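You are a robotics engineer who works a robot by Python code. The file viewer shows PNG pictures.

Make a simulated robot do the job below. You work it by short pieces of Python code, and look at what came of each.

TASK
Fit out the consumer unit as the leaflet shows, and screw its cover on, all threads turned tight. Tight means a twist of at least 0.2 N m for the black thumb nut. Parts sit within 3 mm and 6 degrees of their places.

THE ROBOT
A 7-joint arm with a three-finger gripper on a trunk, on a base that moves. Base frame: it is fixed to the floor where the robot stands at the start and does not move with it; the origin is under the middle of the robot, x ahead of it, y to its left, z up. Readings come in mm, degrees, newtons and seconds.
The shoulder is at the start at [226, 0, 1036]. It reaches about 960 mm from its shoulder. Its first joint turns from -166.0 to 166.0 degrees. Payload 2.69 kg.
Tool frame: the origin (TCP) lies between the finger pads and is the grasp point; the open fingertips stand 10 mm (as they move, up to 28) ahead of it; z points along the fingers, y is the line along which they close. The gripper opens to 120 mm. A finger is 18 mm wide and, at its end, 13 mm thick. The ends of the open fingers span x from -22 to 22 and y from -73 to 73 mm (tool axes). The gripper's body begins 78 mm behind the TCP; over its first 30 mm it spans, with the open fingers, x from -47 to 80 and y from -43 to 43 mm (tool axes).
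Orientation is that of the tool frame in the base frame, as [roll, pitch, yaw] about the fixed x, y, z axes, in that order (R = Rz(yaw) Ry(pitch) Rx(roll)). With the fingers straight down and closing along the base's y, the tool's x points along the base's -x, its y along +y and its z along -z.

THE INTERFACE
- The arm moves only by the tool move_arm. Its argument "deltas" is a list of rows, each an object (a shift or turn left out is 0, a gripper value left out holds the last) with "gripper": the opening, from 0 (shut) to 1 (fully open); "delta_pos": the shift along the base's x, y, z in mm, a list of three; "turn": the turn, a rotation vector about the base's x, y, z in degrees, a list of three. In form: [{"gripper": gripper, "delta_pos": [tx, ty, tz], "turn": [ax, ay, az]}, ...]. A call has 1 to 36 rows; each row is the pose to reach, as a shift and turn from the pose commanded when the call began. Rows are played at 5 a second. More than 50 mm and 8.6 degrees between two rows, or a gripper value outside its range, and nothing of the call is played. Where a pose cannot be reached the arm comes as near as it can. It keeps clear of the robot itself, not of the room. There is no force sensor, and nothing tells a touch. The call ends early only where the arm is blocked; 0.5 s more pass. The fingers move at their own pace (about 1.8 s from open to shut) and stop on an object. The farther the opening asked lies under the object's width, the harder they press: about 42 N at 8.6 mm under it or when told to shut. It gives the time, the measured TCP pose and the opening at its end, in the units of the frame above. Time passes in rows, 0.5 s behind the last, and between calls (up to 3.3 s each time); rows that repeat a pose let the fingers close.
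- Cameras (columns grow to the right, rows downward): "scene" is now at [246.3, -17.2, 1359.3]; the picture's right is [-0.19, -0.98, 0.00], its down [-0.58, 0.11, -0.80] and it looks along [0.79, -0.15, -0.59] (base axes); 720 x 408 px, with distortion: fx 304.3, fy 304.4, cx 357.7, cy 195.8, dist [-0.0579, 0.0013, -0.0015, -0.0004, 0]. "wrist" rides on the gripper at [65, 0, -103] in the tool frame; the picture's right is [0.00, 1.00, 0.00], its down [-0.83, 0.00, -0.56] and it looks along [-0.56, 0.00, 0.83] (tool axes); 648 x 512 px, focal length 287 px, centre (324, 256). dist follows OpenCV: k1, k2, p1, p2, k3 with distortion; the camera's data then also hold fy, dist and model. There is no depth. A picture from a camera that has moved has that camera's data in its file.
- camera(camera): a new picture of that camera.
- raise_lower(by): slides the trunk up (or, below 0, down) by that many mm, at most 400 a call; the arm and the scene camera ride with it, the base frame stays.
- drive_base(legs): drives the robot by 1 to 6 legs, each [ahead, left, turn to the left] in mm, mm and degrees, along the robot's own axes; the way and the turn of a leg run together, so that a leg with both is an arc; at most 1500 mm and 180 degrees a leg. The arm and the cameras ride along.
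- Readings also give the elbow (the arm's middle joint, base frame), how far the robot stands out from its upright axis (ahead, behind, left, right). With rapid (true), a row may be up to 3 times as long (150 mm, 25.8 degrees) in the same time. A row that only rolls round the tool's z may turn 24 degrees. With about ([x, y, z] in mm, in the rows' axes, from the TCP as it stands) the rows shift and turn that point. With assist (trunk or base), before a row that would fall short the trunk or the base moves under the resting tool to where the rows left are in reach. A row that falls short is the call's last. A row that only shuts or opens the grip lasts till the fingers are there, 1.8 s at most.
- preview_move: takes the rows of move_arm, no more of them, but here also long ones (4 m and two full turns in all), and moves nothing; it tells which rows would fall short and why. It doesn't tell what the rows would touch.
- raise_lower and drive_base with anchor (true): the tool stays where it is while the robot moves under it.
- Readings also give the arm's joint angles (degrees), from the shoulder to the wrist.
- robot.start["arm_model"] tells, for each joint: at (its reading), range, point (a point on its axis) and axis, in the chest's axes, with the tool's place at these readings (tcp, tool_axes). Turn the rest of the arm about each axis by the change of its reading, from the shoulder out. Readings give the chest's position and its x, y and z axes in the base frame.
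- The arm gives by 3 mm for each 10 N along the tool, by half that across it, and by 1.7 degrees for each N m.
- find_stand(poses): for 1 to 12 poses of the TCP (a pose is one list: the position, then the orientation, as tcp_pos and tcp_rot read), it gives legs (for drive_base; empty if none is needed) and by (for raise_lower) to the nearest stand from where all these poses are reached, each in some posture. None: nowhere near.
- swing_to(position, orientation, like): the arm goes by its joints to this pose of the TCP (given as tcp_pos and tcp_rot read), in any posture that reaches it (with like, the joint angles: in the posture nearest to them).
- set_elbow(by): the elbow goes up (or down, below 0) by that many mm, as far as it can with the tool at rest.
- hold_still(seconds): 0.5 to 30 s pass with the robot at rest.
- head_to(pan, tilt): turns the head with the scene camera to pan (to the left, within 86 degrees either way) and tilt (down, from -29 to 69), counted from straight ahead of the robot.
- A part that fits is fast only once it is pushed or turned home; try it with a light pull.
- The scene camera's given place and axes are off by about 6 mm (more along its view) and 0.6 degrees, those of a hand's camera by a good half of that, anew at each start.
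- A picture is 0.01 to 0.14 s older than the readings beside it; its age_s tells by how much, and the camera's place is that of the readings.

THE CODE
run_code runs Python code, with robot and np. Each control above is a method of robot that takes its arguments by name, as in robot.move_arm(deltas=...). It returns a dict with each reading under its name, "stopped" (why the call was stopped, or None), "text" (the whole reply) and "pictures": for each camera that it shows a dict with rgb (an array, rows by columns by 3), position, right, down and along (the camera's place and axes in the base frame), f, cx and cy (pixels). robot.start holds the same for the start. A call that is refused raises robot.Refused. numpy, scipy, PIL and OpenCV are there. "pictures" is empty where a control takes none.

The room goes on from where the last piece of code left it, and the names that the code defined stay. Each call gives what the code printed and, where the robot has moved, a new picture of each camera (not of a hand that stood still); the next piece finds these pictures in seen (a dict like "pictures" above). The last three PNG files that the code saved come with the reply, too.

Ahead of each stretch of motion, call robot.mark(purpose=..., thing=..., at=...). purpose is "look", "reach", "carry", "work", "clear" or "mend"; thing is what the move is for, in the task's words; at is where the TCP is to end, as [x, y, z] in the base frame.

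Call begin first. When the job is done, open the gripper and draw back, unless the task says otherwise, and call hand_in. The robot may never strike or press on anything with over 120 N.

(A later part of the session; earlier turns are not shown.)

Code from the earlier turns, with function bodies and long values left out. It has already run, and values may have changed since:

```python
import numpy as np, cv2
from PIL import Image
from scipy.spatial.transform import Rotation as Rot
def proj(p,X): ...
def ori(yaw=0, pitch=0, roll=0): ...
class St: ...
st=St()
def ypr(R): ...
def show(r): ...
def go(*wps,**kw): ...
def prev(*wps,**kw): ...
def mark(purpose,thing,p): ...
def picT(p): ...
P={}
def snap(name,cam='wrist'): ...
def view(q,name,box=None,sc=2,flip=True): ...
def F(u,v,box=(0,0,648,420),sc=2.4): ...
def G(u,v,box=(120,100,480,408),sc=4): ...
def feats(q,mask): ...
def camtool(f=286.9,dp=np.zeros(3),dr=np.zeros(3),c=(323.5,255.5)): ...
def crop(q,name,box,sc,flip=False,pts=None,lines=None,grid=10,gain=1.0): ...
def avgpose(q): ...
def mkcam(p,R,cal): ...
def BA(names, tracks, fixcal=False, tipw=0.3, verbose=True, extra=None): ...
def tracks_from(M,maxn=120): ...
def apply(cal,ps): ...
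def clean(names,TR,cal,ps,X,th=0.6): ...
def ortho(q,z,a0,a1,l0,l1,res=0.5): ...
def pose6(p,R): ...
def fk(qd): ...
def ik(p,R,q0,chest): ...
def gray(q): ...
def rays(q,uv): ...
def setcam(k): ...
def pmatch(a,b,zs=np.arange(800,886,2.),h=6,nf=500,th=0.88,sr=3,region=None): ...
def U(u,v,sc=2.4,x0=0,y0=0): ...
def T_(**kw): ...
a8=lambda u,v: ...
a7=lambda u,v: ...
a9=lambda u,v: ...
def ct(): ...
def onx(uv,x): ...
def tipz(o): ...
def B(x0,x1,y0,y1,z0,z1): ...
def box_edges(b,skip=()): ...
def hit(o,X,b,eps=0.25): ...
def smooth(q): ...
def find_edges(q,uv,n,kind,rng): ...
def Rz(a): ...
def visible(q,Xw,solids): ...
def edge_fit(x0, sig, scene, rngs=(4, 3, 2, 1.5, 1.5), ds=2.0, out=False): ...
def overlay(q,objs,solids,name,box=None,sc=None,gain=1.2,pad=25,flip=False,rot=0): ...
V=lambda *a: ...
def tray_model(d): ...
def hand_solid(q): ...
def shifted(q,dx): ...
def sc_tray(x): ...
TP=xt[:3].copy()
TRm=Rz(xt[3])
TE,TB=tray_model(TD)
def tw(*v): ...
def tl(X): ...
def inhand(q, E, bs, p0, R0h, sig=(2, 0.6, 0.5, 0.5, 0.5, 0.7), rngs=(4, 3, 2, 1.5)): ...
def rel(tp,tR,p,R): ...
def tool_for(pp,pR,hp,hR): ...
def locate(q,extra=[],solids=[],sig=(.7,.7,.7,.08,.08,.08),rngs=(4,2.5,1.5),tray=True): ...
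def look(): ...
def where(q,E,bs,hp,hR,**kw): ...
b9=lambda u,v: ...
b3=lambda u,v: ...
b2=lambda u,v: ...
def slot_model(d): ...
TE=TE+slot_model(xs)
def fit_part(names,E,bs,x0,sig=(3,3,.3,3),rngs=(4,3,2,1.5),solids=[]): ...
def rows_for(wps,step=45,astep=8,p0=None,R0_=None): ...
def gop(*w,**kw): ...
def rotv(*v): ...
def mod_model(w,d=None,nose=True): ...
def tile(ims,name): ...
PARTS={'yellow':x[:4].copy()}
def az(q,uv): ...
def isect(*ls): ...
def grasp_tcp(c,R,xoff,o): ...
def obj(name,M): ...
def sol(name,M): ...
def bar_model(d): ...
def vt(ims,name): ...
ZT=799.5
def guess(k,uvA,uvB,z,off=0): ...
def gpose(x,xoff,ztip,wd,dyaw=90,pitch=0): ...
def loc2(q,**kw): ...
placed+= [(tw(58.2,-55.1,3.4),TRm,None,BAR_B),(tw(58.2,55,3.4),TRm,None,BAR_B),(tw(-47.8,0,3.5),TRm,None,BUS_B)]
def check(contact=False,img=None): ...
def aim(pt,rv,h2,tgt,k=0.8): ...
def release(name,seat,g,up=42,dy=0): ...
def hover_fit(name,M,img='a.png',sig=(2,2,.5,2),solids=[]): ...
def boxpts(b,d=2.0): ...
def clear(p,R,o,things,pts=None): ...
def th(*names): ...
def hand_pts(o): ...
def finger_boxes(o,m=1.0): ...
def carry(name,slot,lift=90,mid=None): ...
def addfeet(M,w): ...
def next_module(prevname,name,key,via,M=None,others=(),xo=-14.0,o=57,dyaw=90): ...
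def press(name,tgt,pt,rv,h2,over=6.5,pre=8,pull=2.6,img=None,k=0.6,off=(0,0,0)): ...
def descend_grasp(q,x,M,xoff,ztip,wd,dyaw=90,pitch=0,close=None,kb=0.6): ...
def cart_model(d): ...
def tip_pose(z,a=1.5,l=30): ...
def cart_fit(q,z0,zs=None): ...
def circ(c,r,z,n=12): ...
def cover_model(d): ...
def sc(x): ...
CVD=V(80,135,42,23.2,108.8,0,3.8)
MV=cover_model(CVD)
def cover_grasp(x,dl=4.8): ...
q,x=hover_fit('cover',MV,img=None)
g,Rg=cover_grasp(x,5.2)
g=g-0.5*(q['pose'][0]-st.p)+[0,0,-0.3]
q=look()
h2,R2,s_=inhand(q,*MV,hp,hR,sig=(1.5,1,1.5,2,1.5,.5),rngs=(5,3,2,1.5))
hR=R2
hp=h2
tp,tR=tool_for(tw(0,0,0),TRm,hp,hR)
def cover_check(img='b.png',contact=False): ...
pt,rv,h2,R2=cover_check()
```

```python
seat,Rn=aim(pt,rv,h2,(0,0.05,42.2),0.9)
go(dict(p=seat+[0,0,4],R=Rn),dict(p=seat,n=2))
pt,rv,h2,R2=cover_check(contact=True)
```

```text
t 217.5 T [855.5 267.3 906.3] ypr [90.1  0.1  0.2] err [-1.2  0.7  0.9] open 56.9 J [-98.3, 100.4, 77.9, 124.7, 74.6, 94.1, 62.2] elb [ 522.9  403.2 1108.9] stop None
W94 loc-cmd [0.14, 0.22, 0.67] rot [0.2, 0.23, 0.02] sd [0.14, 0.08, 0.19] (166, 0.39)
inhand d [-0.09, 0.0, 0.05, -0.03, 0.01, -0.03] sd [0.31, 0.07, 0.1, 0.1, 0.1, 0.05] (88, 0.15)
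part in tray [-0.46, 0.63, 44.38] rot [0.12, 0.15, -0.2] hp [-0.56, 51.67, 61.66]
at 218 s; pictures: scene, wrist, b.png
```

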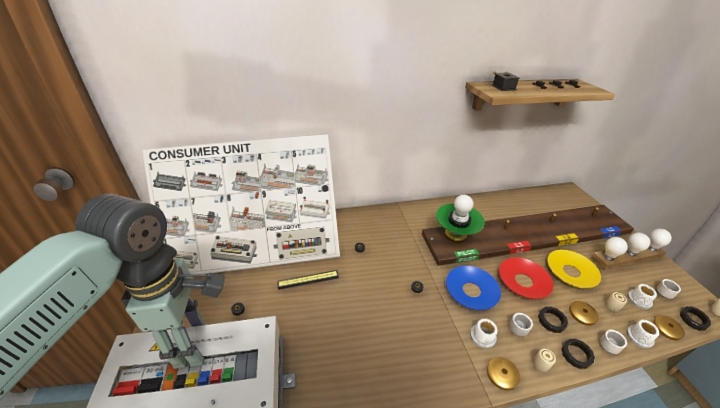

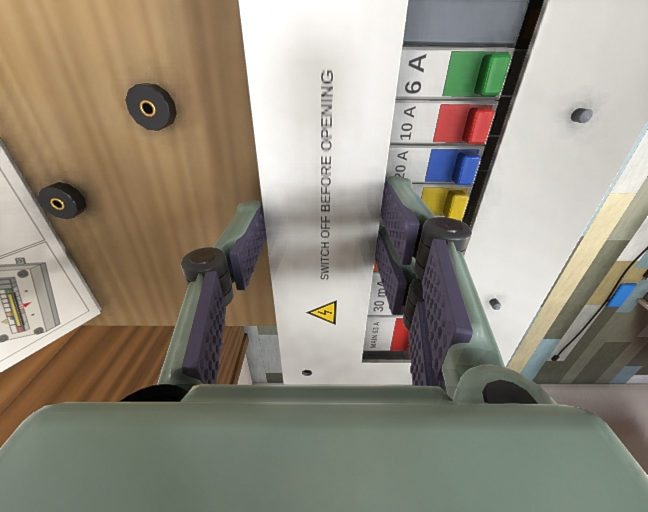

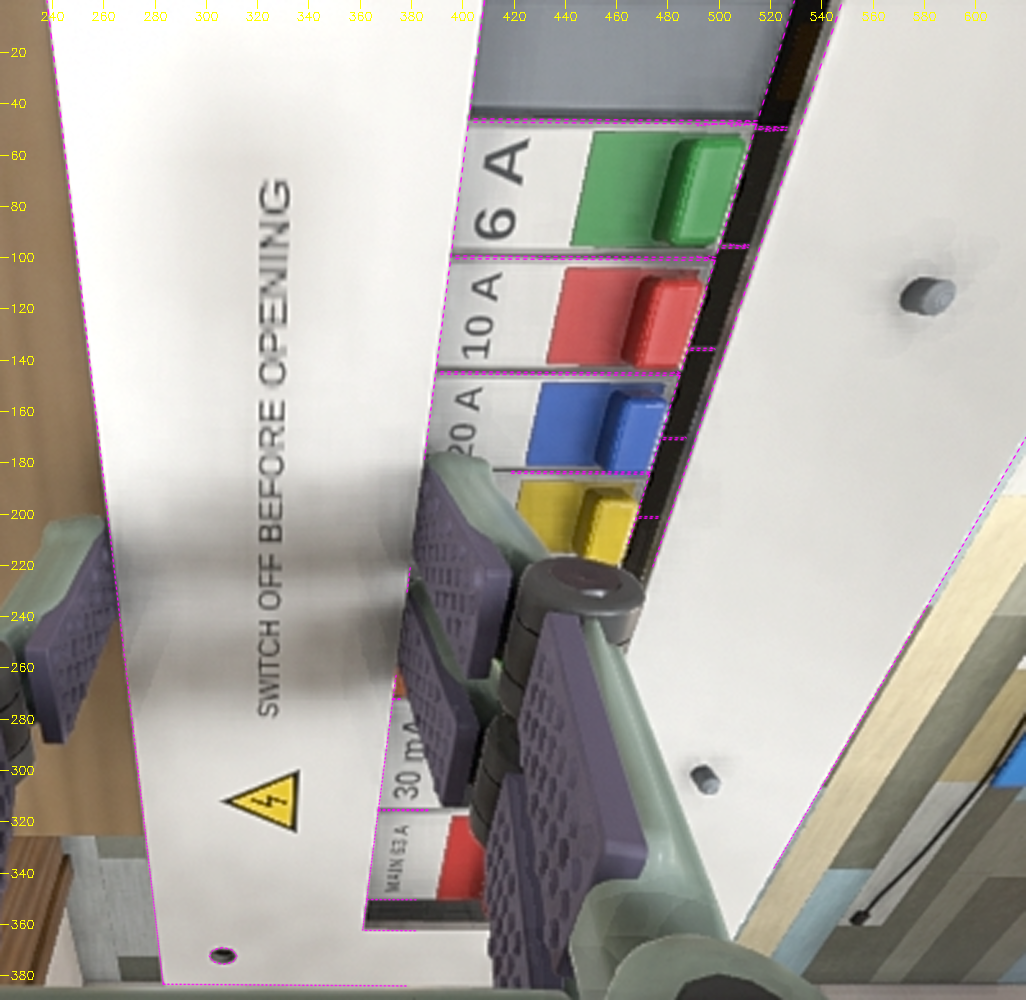

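```python
seat,Rn=aim(pt*[0.6,0.6,1],rv,h2,(0,0,43.4),0.55)
go(dict(p=seat,R=Rn))
pt,rv,h2,R2=cover_check(contact=True)
```

```text
t 217.9 T [855.5 267.3 906.2] ypr [90.1  0.1  0.3] err [-1.3  0.9  1.7] open 56.9 J [-98.3, 100.4, 77.9, 124.6, 74.5, 94.2, 62.2] elb [ 526.4  405.3 1110.1] stop None
W95 loc-cmd [0.05, 0.43, 1.6] rot [0.26, 0.4, -0.11] sd [0.14, 0.08, 0.19] (168, 0.4)
inhand d [-0.15, -0.0, 0.05, -0.02, 0.04, -0.04] sd [0.31, 0.07, 0.1, 0.1, 0.1, 0.05] (88, 0.17)
part in tray [-0.47, 0.7, 44.49] rot [0.08, 0.24, -0.21] hp [-0.61, 51.66, 61.67]
at 218 s; pictures: scene, wrist, b.png
```

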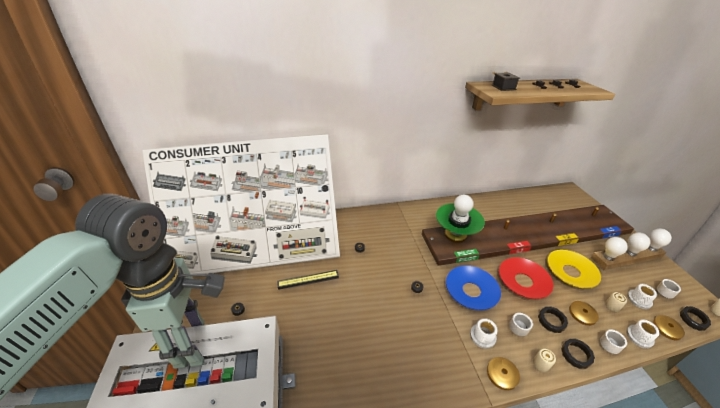

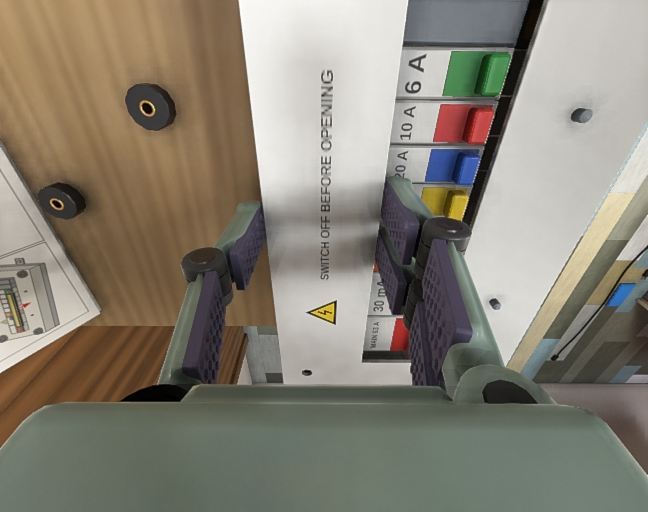

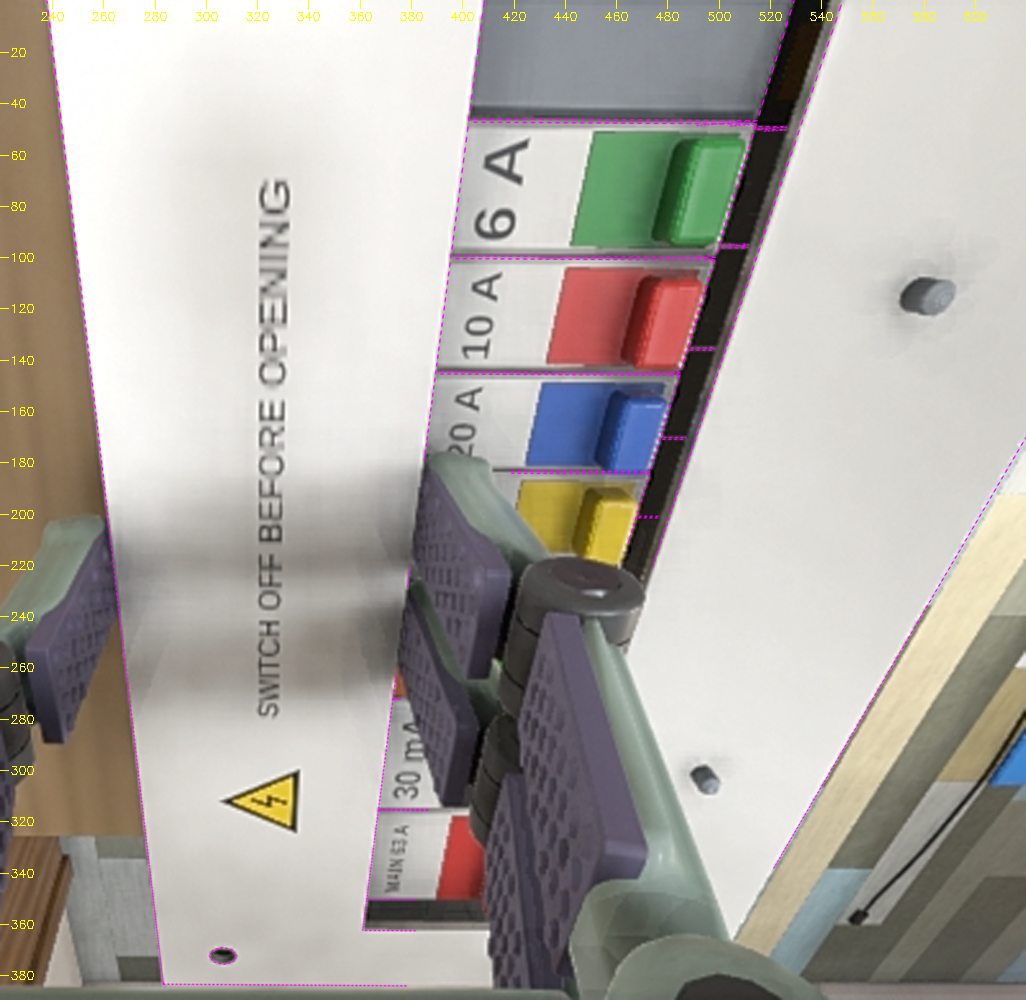

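```python
go(dict(p=st.p+[0,0,3.3]))
pt,rv,h2,R2=cover_check(contact=True)
```

```text
t 218.5 T [856.8 267.1 908.1] ypr [90.   0.2  0.1] err [-0.1  0.8  0.3] open 56.9 J [-98.5, 100.4, 77.6, 124.7, 74.5, 94.1, 62.2] elb [ 524.4  403.6 1109.9] stop None
W96 loc-cmd [0.5, 0.54, -0.04] rot [0.22, 0.18, -0.11] sd [0.14, 0.08, 0.18] (162, 0.41)
inhand d [-0.07, 0.01, 0.05, -0.03, -0.0, -0.03] sd [0.31, 0.07, 0.1, 0.1, 0.1, 0.05] (89, 0.16)
part in tray [0.23, 0.7, 45.94] rot [0.09, 0.02, -0.22] hp [-0.53, 51.67, 61.67]
at 219 s; pictures: scene, wrist, b.png
```

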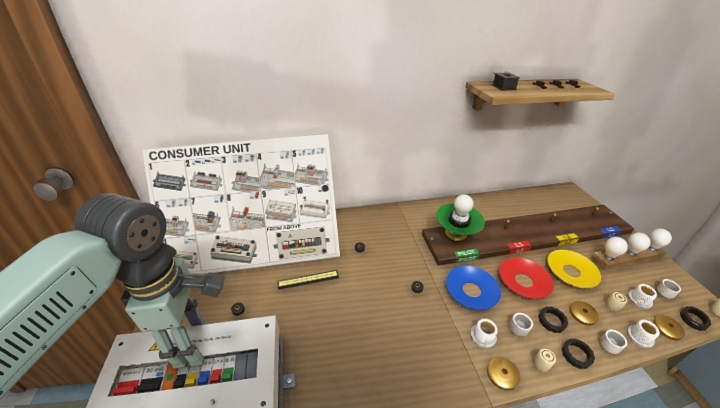

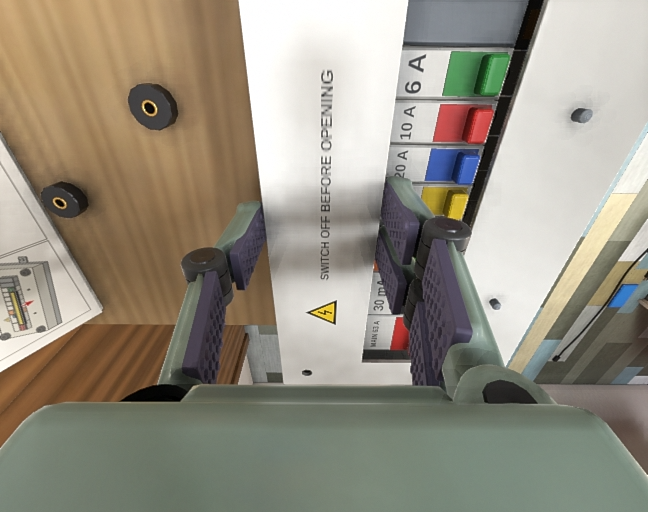

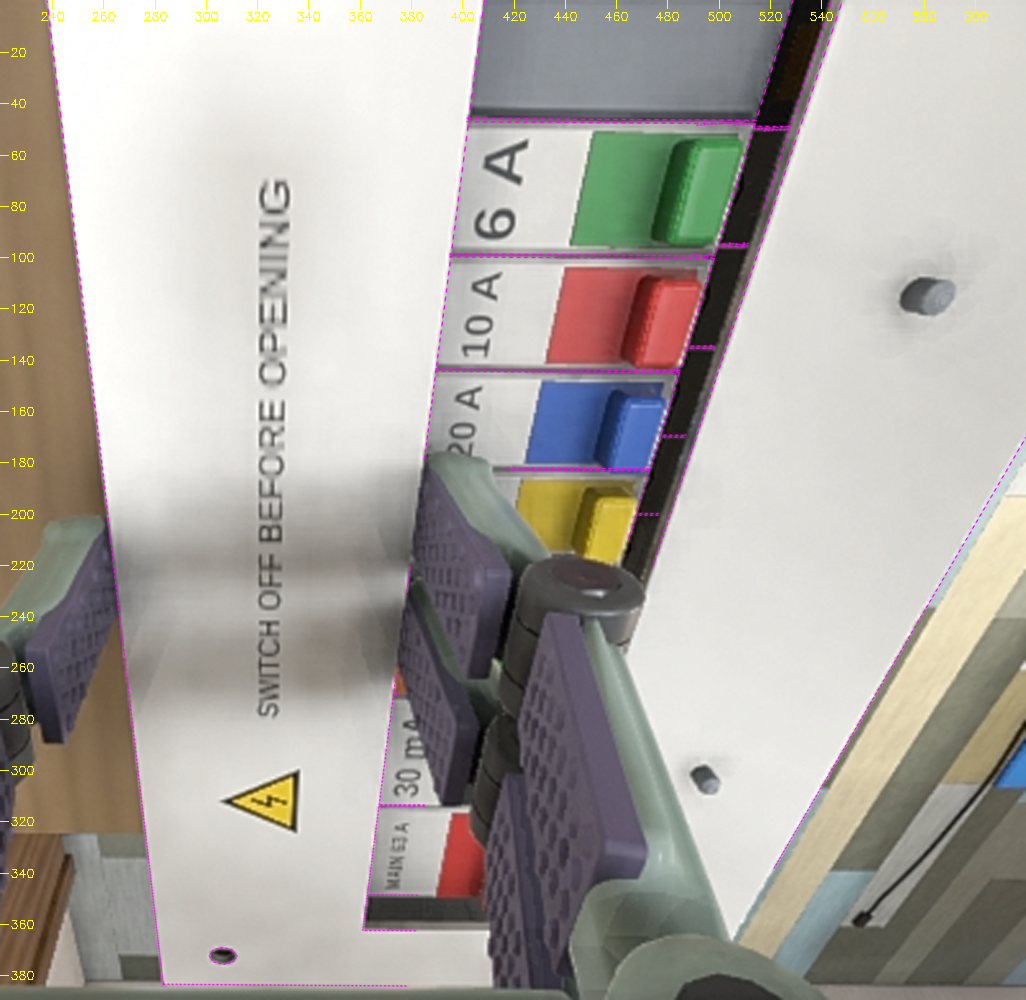

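```python
seat,Rn=aim(pt*[0.7,0.85,1],rv*[0,0,1],h2,(0,0,45.0),0.7)
go(dict(p=seat,R=Rn))
pt,rv,h2,R2=cover_check(contact=True,img='b.png')
if abs(pt[0])<0.5 and abs(pt[1])<0.5 and abs(rv[2])<0.2:
    mark('clear','cover',st.p+[0,0,30])
    go(dict(g=59.5,n=3));st.held=None
    q=look();s_=loc2(q)
    overlay(q,[(tw(0,0,18.9),TRm,MV[0])],[(tw(0,0,18.9),TRm,MV[1]),hand_solid(q)]+[(a,b,d) for a,b,c,d in placed],'b.png',box=(220,0,620,390))
```

```text
t 219.0 T [857.3 268.1 908.1] ypr [90.5 -0.4  0.1] err [0.7 2.2 1.2] open 56.9 J [-98.5, 100.2, 77.7, 124.5, 74.3, 94.0, 62.0] elb [ 524.3  405.  1106.6] stop None
W97 loc-cmd [0.22, 2.3, -1.04] rot [-0.3, 0.09, 0.24] sd [0.15, 0.08, 0.19] (139, 0.36)
inhand d [-0.04, 0.0, 0.04, -0.03, -0.01, -0.02] sd [0.31, 0.07, 0.1, 0.1, 0.1, 0.05] (88, 0.14)
part in tray [-0.11, 0.96, 43.94] rot [-0.42, -0.06, 0.27] hp [-0.5, 51.67, 61.65]
at 219 s; pictures: scene, wrist, b.png
```

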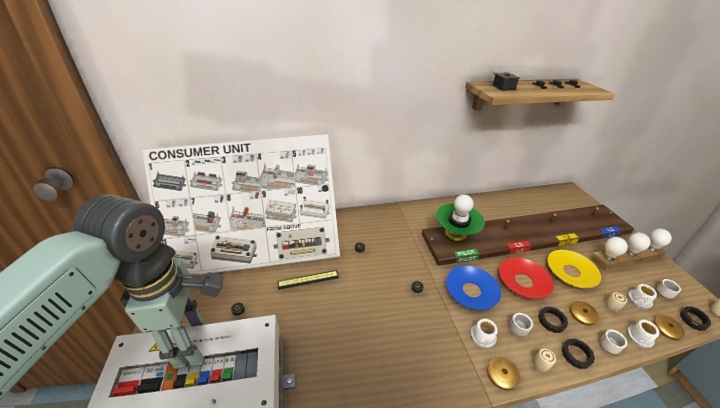

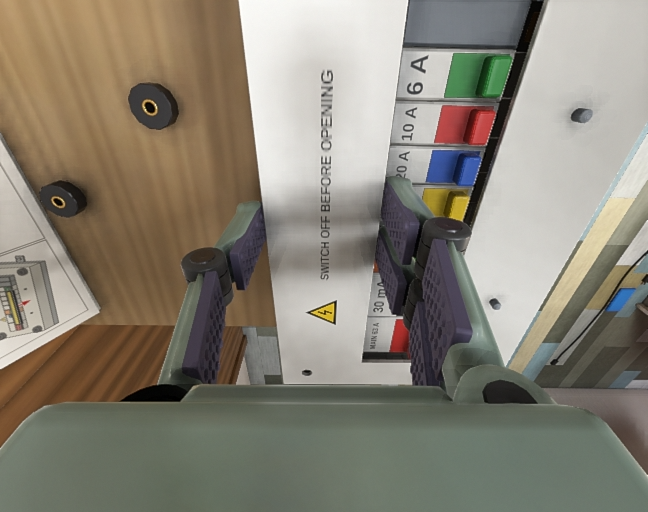

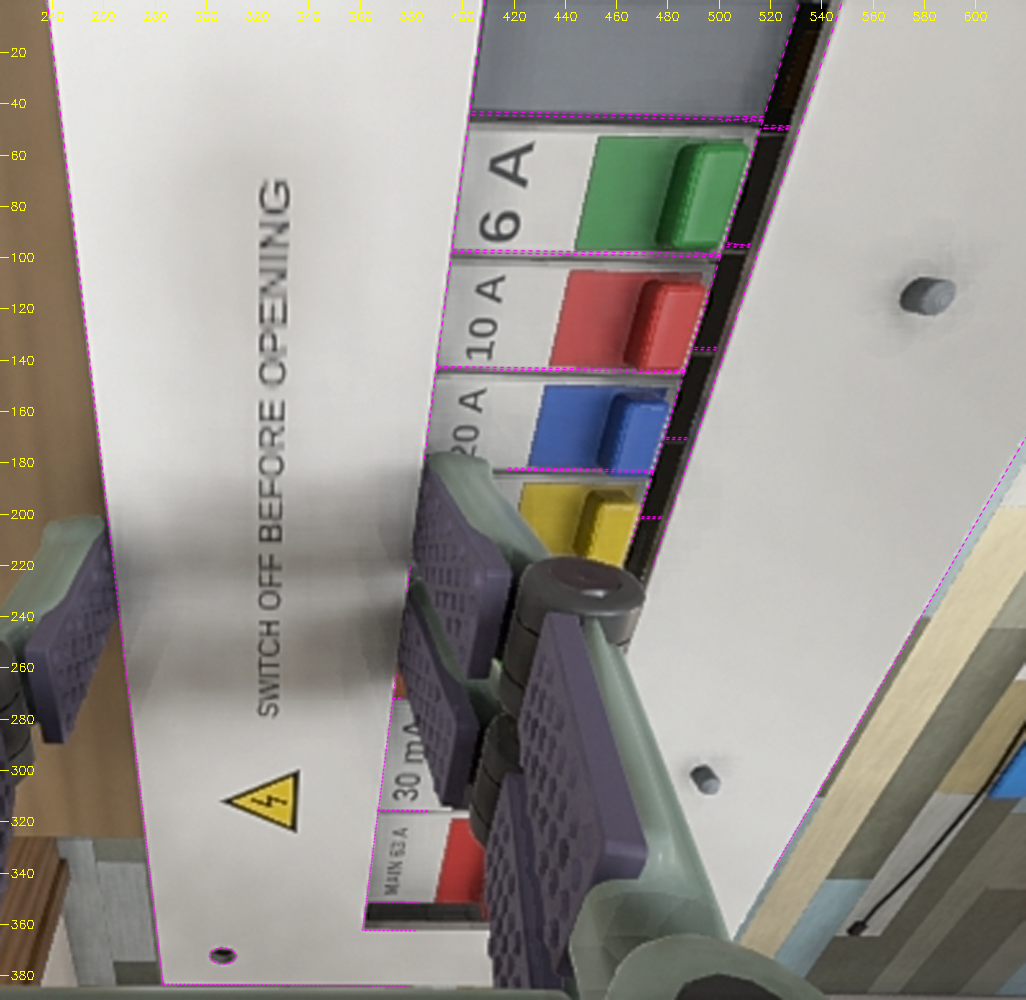

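```python
SL=[(90.1,18),(54.1,18),(9.1,9),(-8.9,9),(-26.9,9),(-44.9,9),(-62.9,9)]
TOGS=[B(-20.5,-9.5,c-w+2,c+w-2,77,87) for c,w in SL]
def plates(d):
    a1,m,z,a0,zn=d;E=[]
    for c,w in SL:
        E+=[(V(a1,c-w+m,z),V(a1,c+w-m,z),'s')]+[(V(a0,c+s_*(w-m),z),V(a1,c+s_*(w-m),z),'s') for s_ in (-1,1)]+[(V(a0,c-w+m,z),V(a0,c+w-m,z),'s')]
    for s_ in (-1,1): E.append((V(s_*22.4,-108,zn),V(s_*22.4,108,zn),'s'))
    for c in (72,36,18,0,-18,-36,-54,-72,-90):
        for s_ in (-1,1): E.append((V(s_*24,c+.1,56.3),V(s_*39,c+.1,56.3),'d'))
    return E
NV=['W86','W87','W88','W68','W80']
MB=[(a,b,d) for a,b,c,d in placed]
def sc(x):
    E=plates(x[:5]);o=[]
    for i,k in enumerate(NV):
        q=shifted(P[k],x[5+6*i:11+6*i]);p,R=q['pose']
        hs=[(p,R,[B(-25,12,-41,41,5,80)])] if k!='W88' else []
        o.append((q,[(TP,TRm,E+TE)],[(TP,TRm,TB+TOGS),hand_solid(q)]+MB+hs))
    return o
x=edge_fit([1.0,1.8,78,-20.5,77]+[0]*30,[1,.5,1,1,1]+[.4,.4,.4,.1,.1,.1]*5,sc,rngs=(3,2,1.5,1.5));print(np.round(x[:5],2).tolist(),edge_fit.info);print(np.round(x[5:].reshape(-1,6),2).tolist())
PE=plates(x[:5]);overlay(*sc(x)[2],'a.png',box=(150,0,400,330),sc=3.5)
def cover_loc(q,img=None):
    hp,hR,_=st.held;p0,R0_=avgpose(q);q['pose']=(p0,R0_)
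    def sc2(x):
        c=shifted(q,x);p,R=c['pose'];return [(c,[(TP,TRm,PE)],[(TP,TRm,TB+TOGS),hand_solid(c),(p+R@hp,R@hR,[(b[0]-.7,b[1]+.7) for b in MV[1]])]+MB)]
    x=edge_fit(np.zeros(6),[1,1,1,.08,.08,.12],sc2,rngs=(4,3,2,1.5),ds=1.5);s_=sc2(x)[0];p,R=s_[0]['pose']
    pt=tl(p+R@hp);rv=Rot.from_matrix(TRm.T@R@hR).as_rotvec(degrees=True);print(np.round(pt,2).tolist(),np.round(rv,2).tolist(),edge_fit.info,np.round(edge_fit.sd,2).tolist())
    if img: overlay(*s_,img,box=(340,0,560,380),sc=3)
    return pt,rv
for k in ('W93','W94','W95','W96'): cover_loc(P[k])
pt,rv=cover_loc(P['W97'],'b.png')
```

```text
[2.01, 1.42, 78.74, -20.5, 77.77] (1359, 0.2)
[[-0.1, 0.07, -0.02, 0.0, -0.03, 0.04], [-0.01, 0.16, -0.02, 0.04, 0.01, 0.07], [-0.06, -0.11, -0.16, 0.09, -0.04, 0.05], [0.25, -0.1, 0.11, 0.07, 0.11, -0.07], [0.01, -0.17, 0.09, 0.11, 0.02, -0.03]]
[-0.09, -0.13, 48.72] [0.06, 0.15, 0.35] (124, 0.21) [0.13, 0.11, 0.24, 0.08, 0.08, 0.09]
[-0.65, 0.7, 44.77] [0.08, 0.13, -0.13] (123, 0.24) [0.13, 0.11, 0.24, 0.08, 0.08, 0.09]
[-0.7, 0.7, 44.81] [0.07, 0.23, -0.13] (124, 0.23) [0.13, 0.11, 0.24, 0.08, 0.08, 0.09]
[-0.22, 0.6, 45.94] [0.1, -0.02, -0.18] (124, 0.21) [0.13, 0.11, 0.23, 0.08, 0.08, 0.09]
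[0.19, 1.09, 45.35] [-0.43, -0.1, 0.32] (100, 0.2) [0.13, 0.12, 0.26, 0.08, 0.08, 0.09]
at 219 s; pictures: a.png, b.png
```

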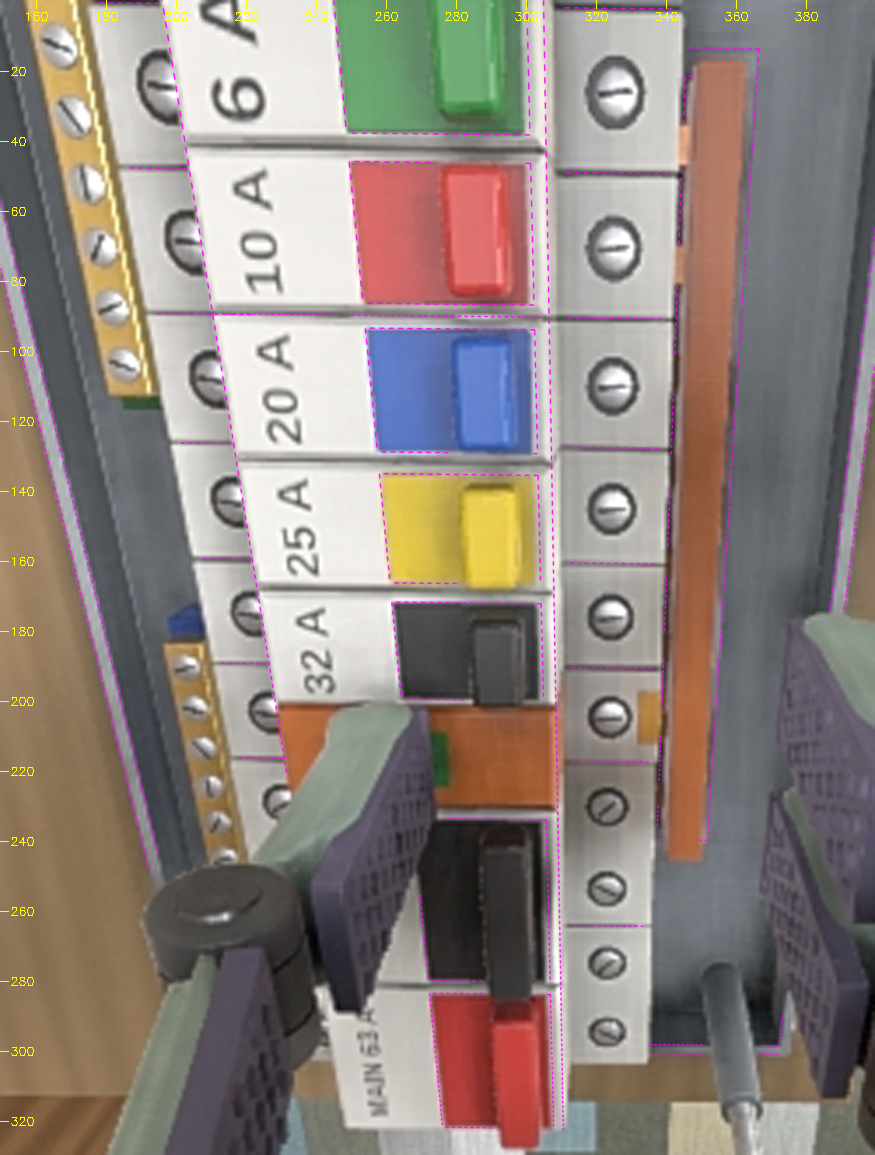

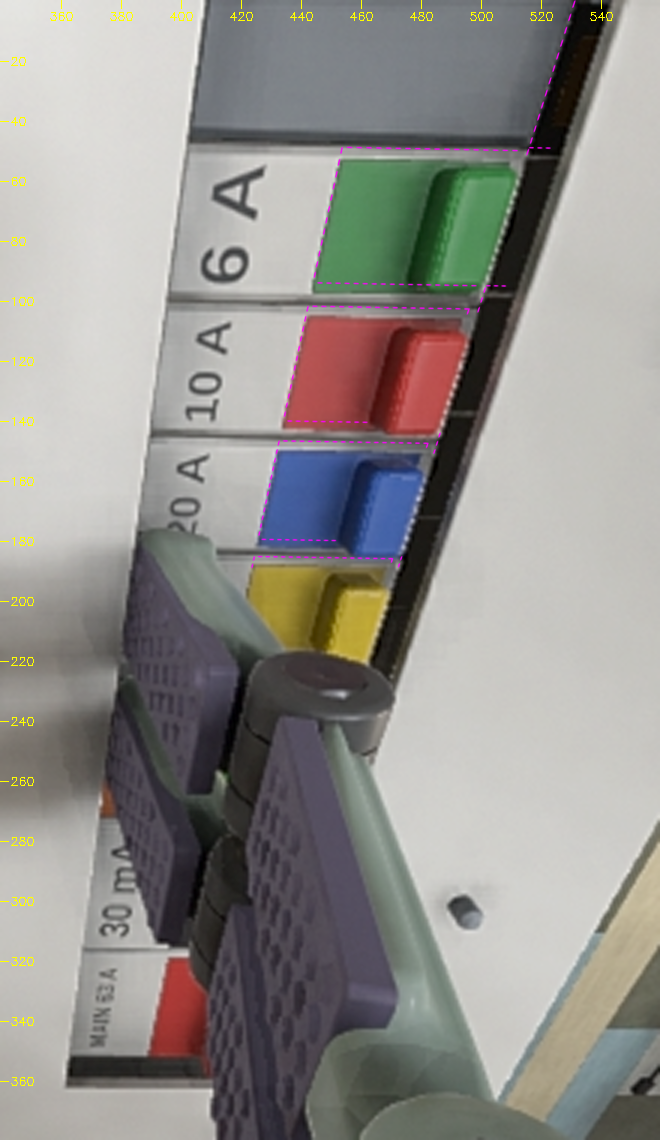

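```python
def cover_loc(q,img=None):
    hp,hR,_=st.held;p0,R0_=avgpose(q);q['pose']=(p0,R0_);best=None
    def sc2(x):
        c=shifted(q,x);p,R=c['pose'];return [(c,[(TP,TRm,PE)],[(TP,TRm,TB+TOGS),hand_solid(c),(p+R@hp,R@hR,[(b[0]-.7,b[1]+.7) for b in MV[1]])]+MB)]
    for dl in (-1.5,0,1.5):
        x=edge_fit(V(0,dl,0,0,0,0),[1,1,1,.15,.15,.2],sc2,rngs=(3,2,1.5),ds=1.5);s_=sc2(x)[0];p,R=s_[0]['pose']
        pt=tl(p+R@hp);rv=Rot.from_matrix(TRm.T@R@hR).as_rotvec(degrees=True);print(np.round(pt,2).tolist(),np.round(rv,2).tolist(),edge_fit.info)
        if best is None or edge_fit.info[0]>best[0]: best=(edge_fit.info[0],pt,rv,s_)
    if img: overlay(*best[3],img,box=(340,0,560,380),sc=3)
    return best[1:3]
pt,rv=cover_loc(P['W97'],'b.png')
```

```text
[0.0, -0.1, 44.9] [-0.44, -0.12, 0.31] (125, 0.21)
[0.16, 1.09, 45.37] [-0.45, -0.12, 0.38] (101, 0.2)
[0.13, 2.65, 45.16] [-0.43, -0.12, 0.32] (86, 0.18)
at 219 s; pictures: b.png
```

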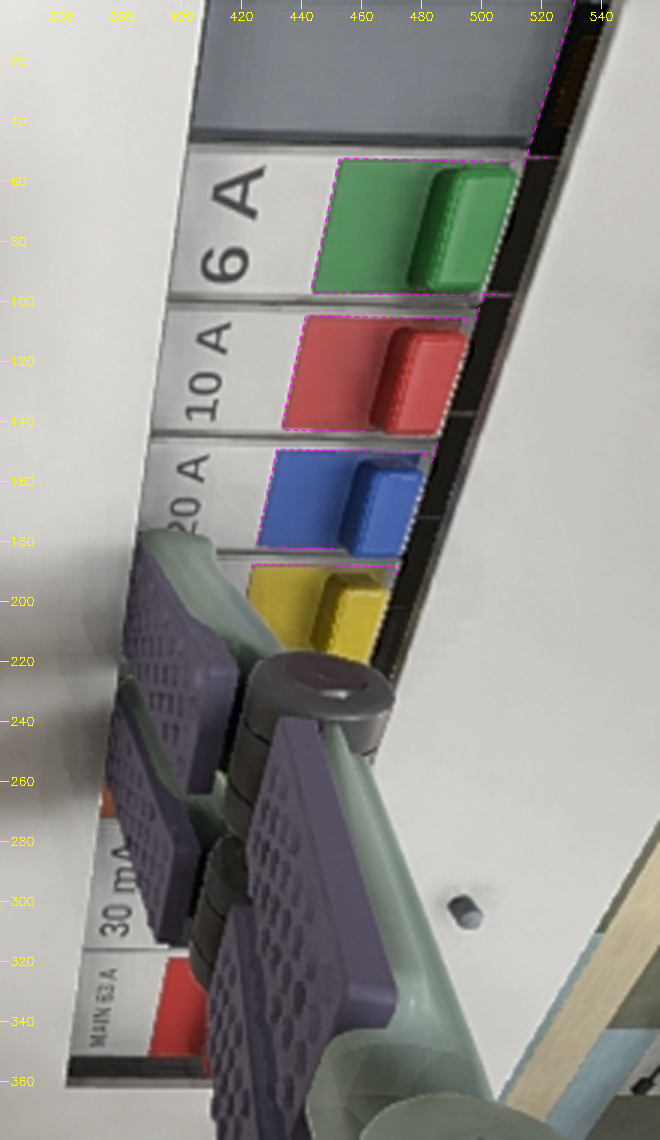

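```python
mark('carry','cover',st.p)
go(dict(g=59.5,n=3));st.held=None
q=look()
overlay(q,[(tw(0,0,18.9),TRm,MV[0])],[(tw(0,0,18.9),TRm,MV[1]),hand_solid(q)]+MB,'b.png',box=(220,0,620,390));
```

```text
t 219.8 T [856.5 267.2 907.1] ypr [90.5 -0.4  0.2] err [-0.1  1.3  0.2] open 59.3 J [-98.6, 100.2, 77.8, 124.7, 74.3, 94.0, 62.0] elb [ 524.3  405.  1106.6] stop None
W98
at 220 s; pictures: scene, wrist, b.png
```

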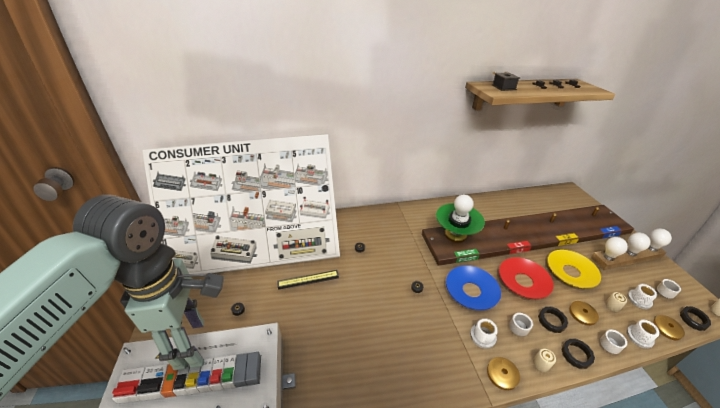

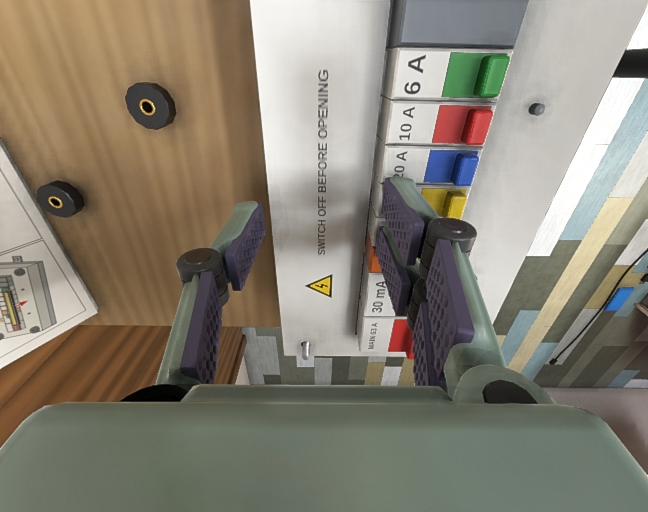

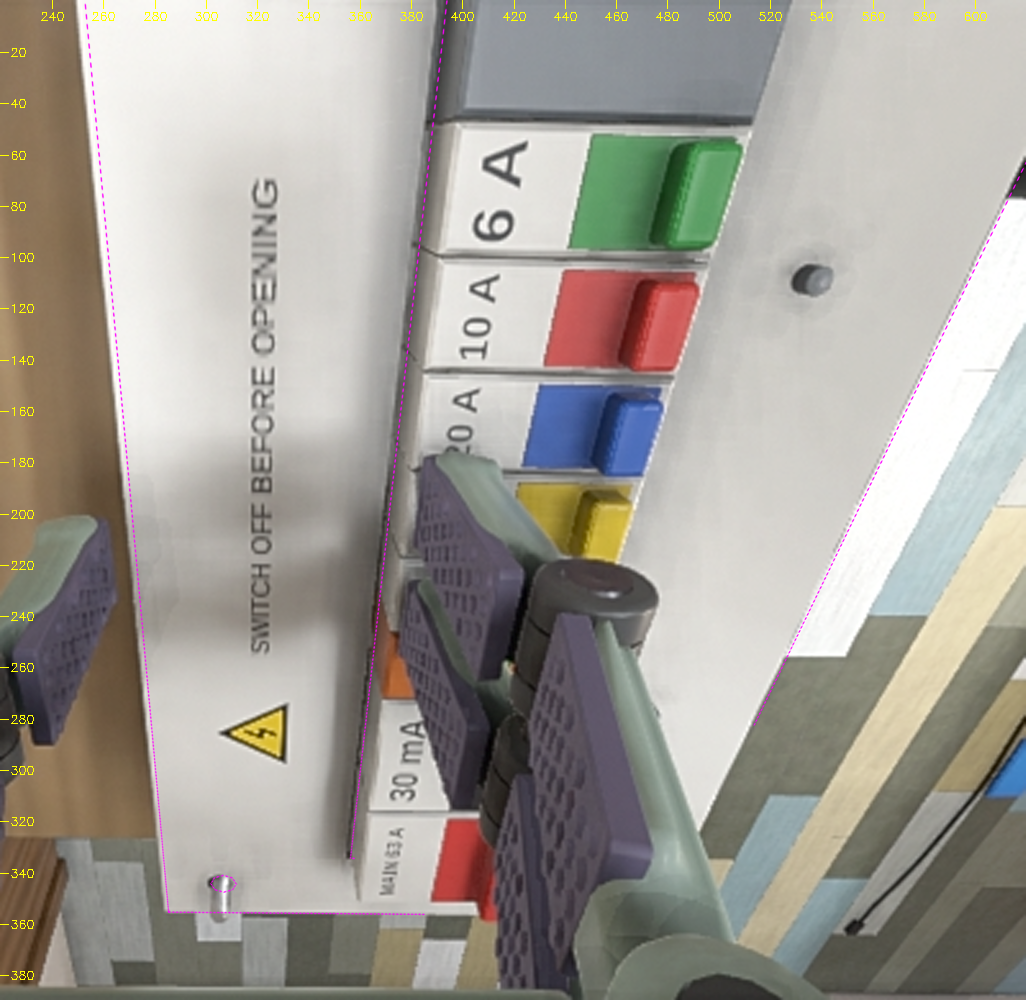

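```python
def full_loc(q,sig=(1,1,1,.12,.12,.15),starts=((0,0),(0,-1.5),(0,1.5)),extra=[],solids=[]):
    p0,R0_=avgpose(q);q['pose']=(p0,R0_);best=None
    def sc2(x):
        c=shifted(q,x);p,R=c['pose'];hs=[] if st.held is None else [(p+R@st.held[0],R@st.held[1],[(b[0]-1,b[1]+1) for b in st.held[2]])]
        return [(c,[(TP,TRm,PE)]+extra,[(TP,TRm,TB+TOGS),hand_solid(c),(CP,CR,MV[1])]+MB+hs+solids)]
    for da,dl in starts:
        x=edge_fit(V(da,dl,0,0,0,0),sig,sc2,rngs=(3,2,1.5),ds=1.5);s_=sc2(x)[0];sco=edge_fit.info[0]*(1-edge_fit.info[1])
        if best is None or sco>best[0]: best=(sco,s_,edge_fit.info,edge_fit.sd)
    q.update(best[1][0]);print('loc-cmd',np.round(q['pose'][0]-st.p,2).tolist(),'rot',np.round(Rot.from_matrix(q['pose'][1]@st.R.T).as_rotvec(degrees=True),2).tolist(),best[2],np.round(best[3][:3],2).tolist());return best[1]
CP,CR=tw(0,0,18.9),TRm
def cover_pose(qs):
    def sc(x):
        p=tw(*x[:3]);R=TRm@Rot.from_rotvec(x[3:],degrees=True).as_matrix()
        return [(q,[(p,R,MV[0])],[(p,R,MV[1]),hand_solid(q),(TP,TRm,TB+TOGS)]+MB) for q in qs]
    x=edge_fit([0,0,18.9,0,0,0],[1,1,2,.7,.7,.5],sc,rngs=(3,2,1.5),ds=2.5);print('cover',np.round(x,2).tolist(),np.round(edge_fit.sd,2).tolist(),edge_fit.info);return x
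full_loc(q);cover_pose([q])
Rc=TRm@ori(90)
def pc(z): return tw(0,0,z+tipz(62)+1.5)
mark('work','cover',pc(61))
go(dict(p=st.p+[0,0,17],g=62,n=2),dict(p=pc(96),R=Rc,n=2),dict(p=pc(66),step=15),dict(p=pc(61-8),step=3.5))
q=look();full_loc(q,sig=(1.5,1.5,2,.4,.4,.3));xc=cover_pose([q])
overlay(q,[(tw(*xc[:3]),TRm@rotv(*xc[3:]),MV[0])],[(CP,CR,MV[1]),hand_solid(q)]+MB,'b.png',box=(60,0,600,390));
```

```text
loc-cmd [-0.72, 1.46, -0.58] rot [-0.25, 0.28, 0.32] (140, 0.21) [0.1, 0.11, 0.25]
cover [0.33, 0.3, 18.88, -0.17, 0.5, 0.09] [0.09, 0.49, 0.17, 0.14, 0.14, 0.05] (82, 0.17)
t 222.0 T [805.2 267.4 888.4] ypr [90.5 -0.   0. ] err [-0.2  0.6  9. ] open 63.3 J [-107.1, 98.4, 78.1, 132.8, 75.7, 92.9, 62.9] elb [ 470.4  397.5 1095.6] stop None
W99 loc-cmd [0.01, 0.58, 8.87] rot [0.05, 0.04, 0.2] (282, 0.22) [0.07, 0.03, 0.1]
cover [0.58, -0.08, 19.05, 0.05, 0.11, -0.06] [0.14, 0.76, 0.2, 0.19, 0.29, 0.15] (34, 0.06)
at 222 s; pictures: scene, wrist, b.png
```

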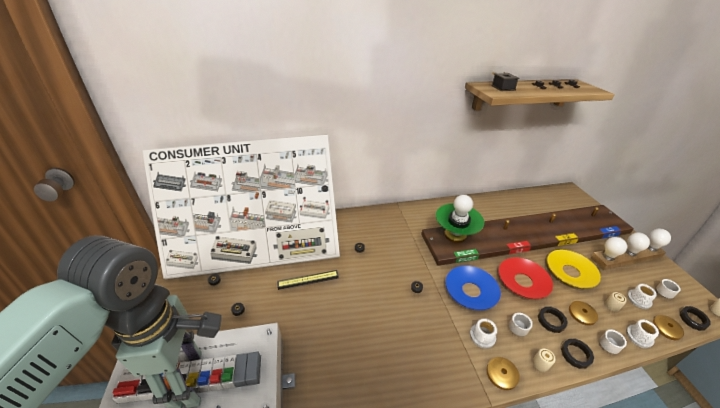

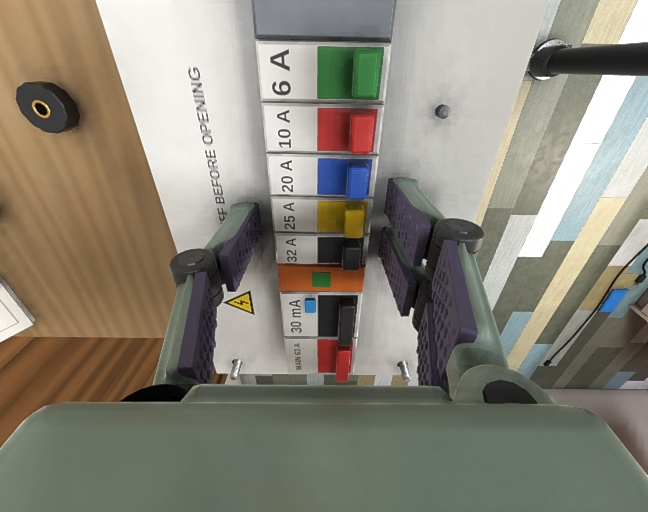

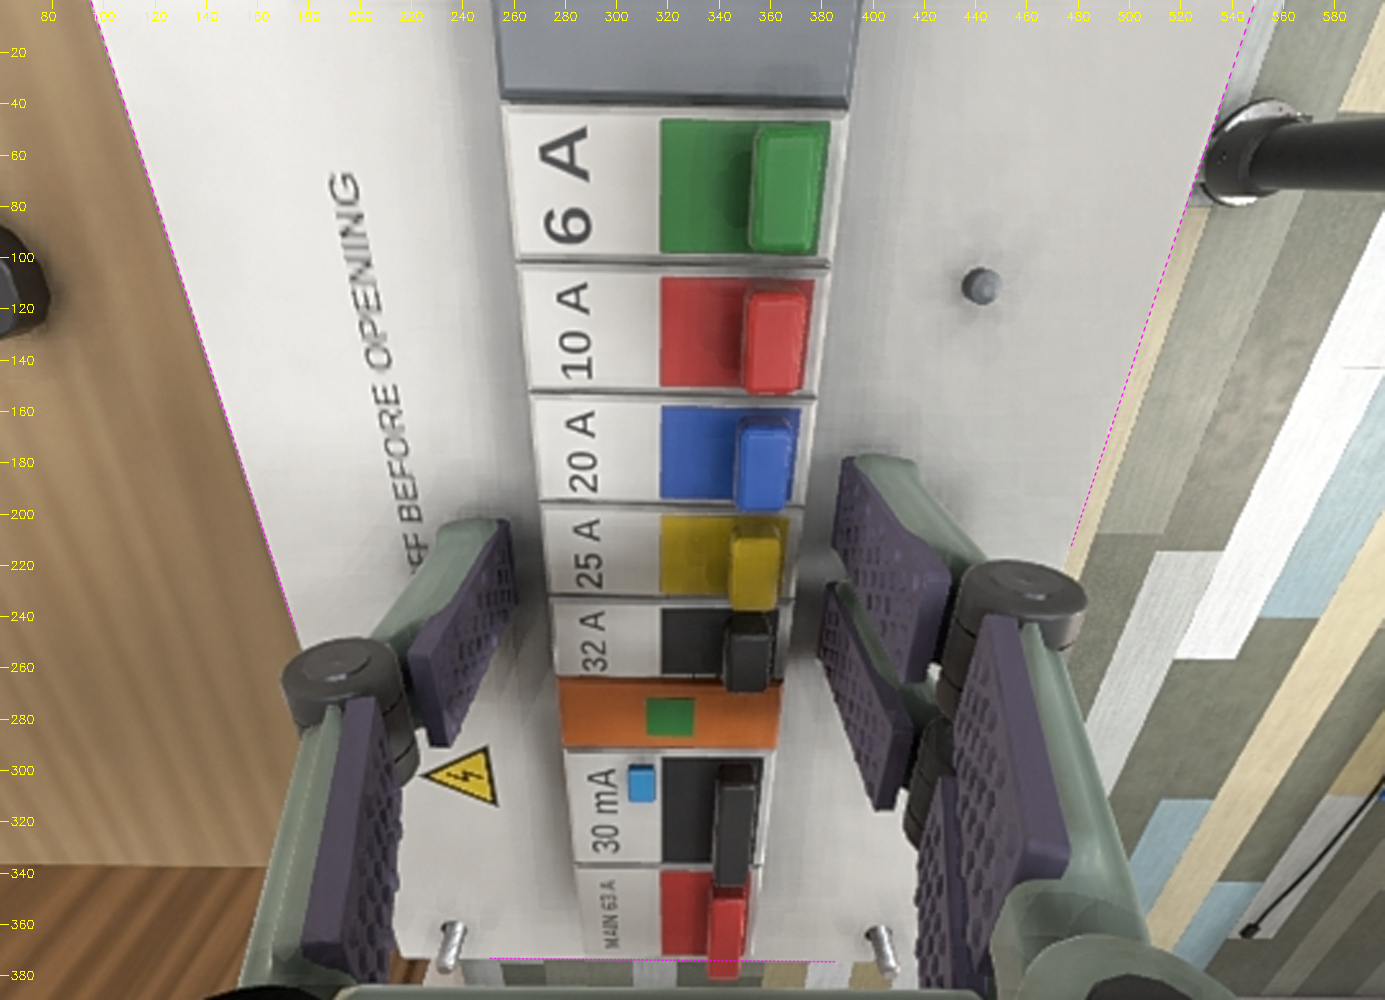

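```python
print([k for k in P if not k.startswith('W')])
print(CP,ypr(CR) if 0 else CR.round(3)); print(MV[1])
```

```text
['S0', 'S1', 'S2', 'S3', 'S4', 'S7', 'S8']
[805.4 266.8 819.1] [[ 1. -0.  0.]
 [ 0.  1.  0.]
 [ 0.  0.  1.]]
[(array([ -80., -135.,   39.]), array([-23.2, 135. ,  42. ])), (array([  23.2, -135. ,   39. ]), array([ 80., 135.,  42.])), (array([ -80., -135.,   39.]), array([  80. , -108.8,   42. ])), (array([-80. , 108.8,  39. ]), array([ 80., 135.,  42.])), (array([ -80., -135.,    0.]), array([-77., 135.,  42.])), (array([  77., -135.,    0.]), array([ 80., 135.,  42.])), (array([ -80., -135.,    0.]), array([  80., -132.,   42.])), (array([-80., 132.,   0.]), array([ 80., 135.,  42.]))]
at 222 s; pictures: none, as the robot has not moved
```

```python
s=snap('S9','scene')
Image.fromarray(cv2.resize(s['rgb'],None,fx=2,fy=2,interpolation=cv2.INTER_CUBIC)).save('a.png')
NUT=[V(964,225,ZT),V(1057,283,ZT),V(1099,-62,ZT),V(940,-162,ZT)];LAB=V(1035,75,ZT)
for i,X in enumerate(NUT+[LAB]):
    o=[]
    for k,q in P.items():
        d=(X-q['position'])@q['along']
        if d<20: continue
        u=proj(q,X)[0];H,W=q['rgb'].shape[:2]
        if 10<u[0]<W-10 and 10<u[1]<min(H,380): o.append((round(float(np.linalg.norm(X-q['position']))),k,u.round().astype(int).tolist()))
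    print(i,sorted(o)[:14])
q=look();Image.fromarray(cv2.resize(q['rgb'],None,fx=2,fy=2,interpolation=cv2.INTER_CUBIC)).save('b.png')
```

```text
0 [(182, 'W10', [264, 255]), (184, 'W54', [279, 128]), (184, 'W72', [393, 46]), (195, 'W12', [146, 204]), (195, 'W13', [146, 204]), (195, 'W14', [145, 204]), (200, 'W11', [153, 199]), (216, 'W67', [192, 207]), (222, 'W53', [284, 112]), (222, 'W71', [380, 52]), (226, 'W49', [352, 266]), (239, 'W41', [24, 82]), (239, 'W42', [24, 82]), (241, 'W94', [161, 106])]
1 [(193, 'W44', [198, 92]), (220, 'W72', [449, 218]), (221, 'W54', [361, 262]), (228, 'W43', [220, 88]), (252, 'W53', [354, 234]), (253, 'W71', [432, 197]), (254, 'W10', [152, 325]), (266, 'W67', [254, 319]), (271, 'W49', [242, 315]), (277, 'W12', [38, 282]), (277, 'W13', [38, 282]), (277, 'W14', [37, 282]), (281, 'W11', [47, 276]), (294, 'W66', [260, 291])]
2 [(204, 'W34', [445, 169]), (205, 'W39', [210, 244]), (213, 'W29', [477, 175]), (225, 'W38', [219, 231]), (240, 'W33', [427, 157]), (247, 'W28', [458, 163]), (266, 'W79', [342, 323]), (293, 'W78', [339, 295]), (298, 'W61', [336, 352]), (321, 'W60', [333, 324]), (345, 'W24', [172, 246]), (358, 'W71', [20, 223]), (389, 'W2', [320, 274]), (423, 'W4', [66, 57])]
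3 [(199, 'W29', [168, 78]), (205, 'W61', [219, 185]), (231, 'W28', [200, 81]), (239, 'W60', [233, 167]), (296, 'W79', [572, 267]), (321, 'W78', [541, 243]), (335, 'W2', [224, 152]), (579, 'W1', [335, 322]), (689, 'W0', [266, 363]), (701, 'S7', [375, 286]), (702, 'S8', [375, 286]), (703, 'S9', [413, 291]), (779, 'S1', [413, 251]), (779, 'S3', [413, 251])]
4 [(169, 'W16', [228, 201]), (170, 'W17', [230, 202]), (188, 'W49', [233, 12]), (215, 'W15', [229, 215]), (222, 'W48', [245, 26]), (223, 'W72', [134, 167]), (256, 'W71', [164, 155]), (266, 'W39', [358, 349]), (268, 'W24', [298, 194]), (271, 'W54', [70, 227]), (282, 'W38', [355, 331]), (298, 'W53', [102, 201]), (305, 'W34', [563, 286]), (305, 'W61', [498, 318])]
W100
at 222 s; pictures: a.png, b.png
```

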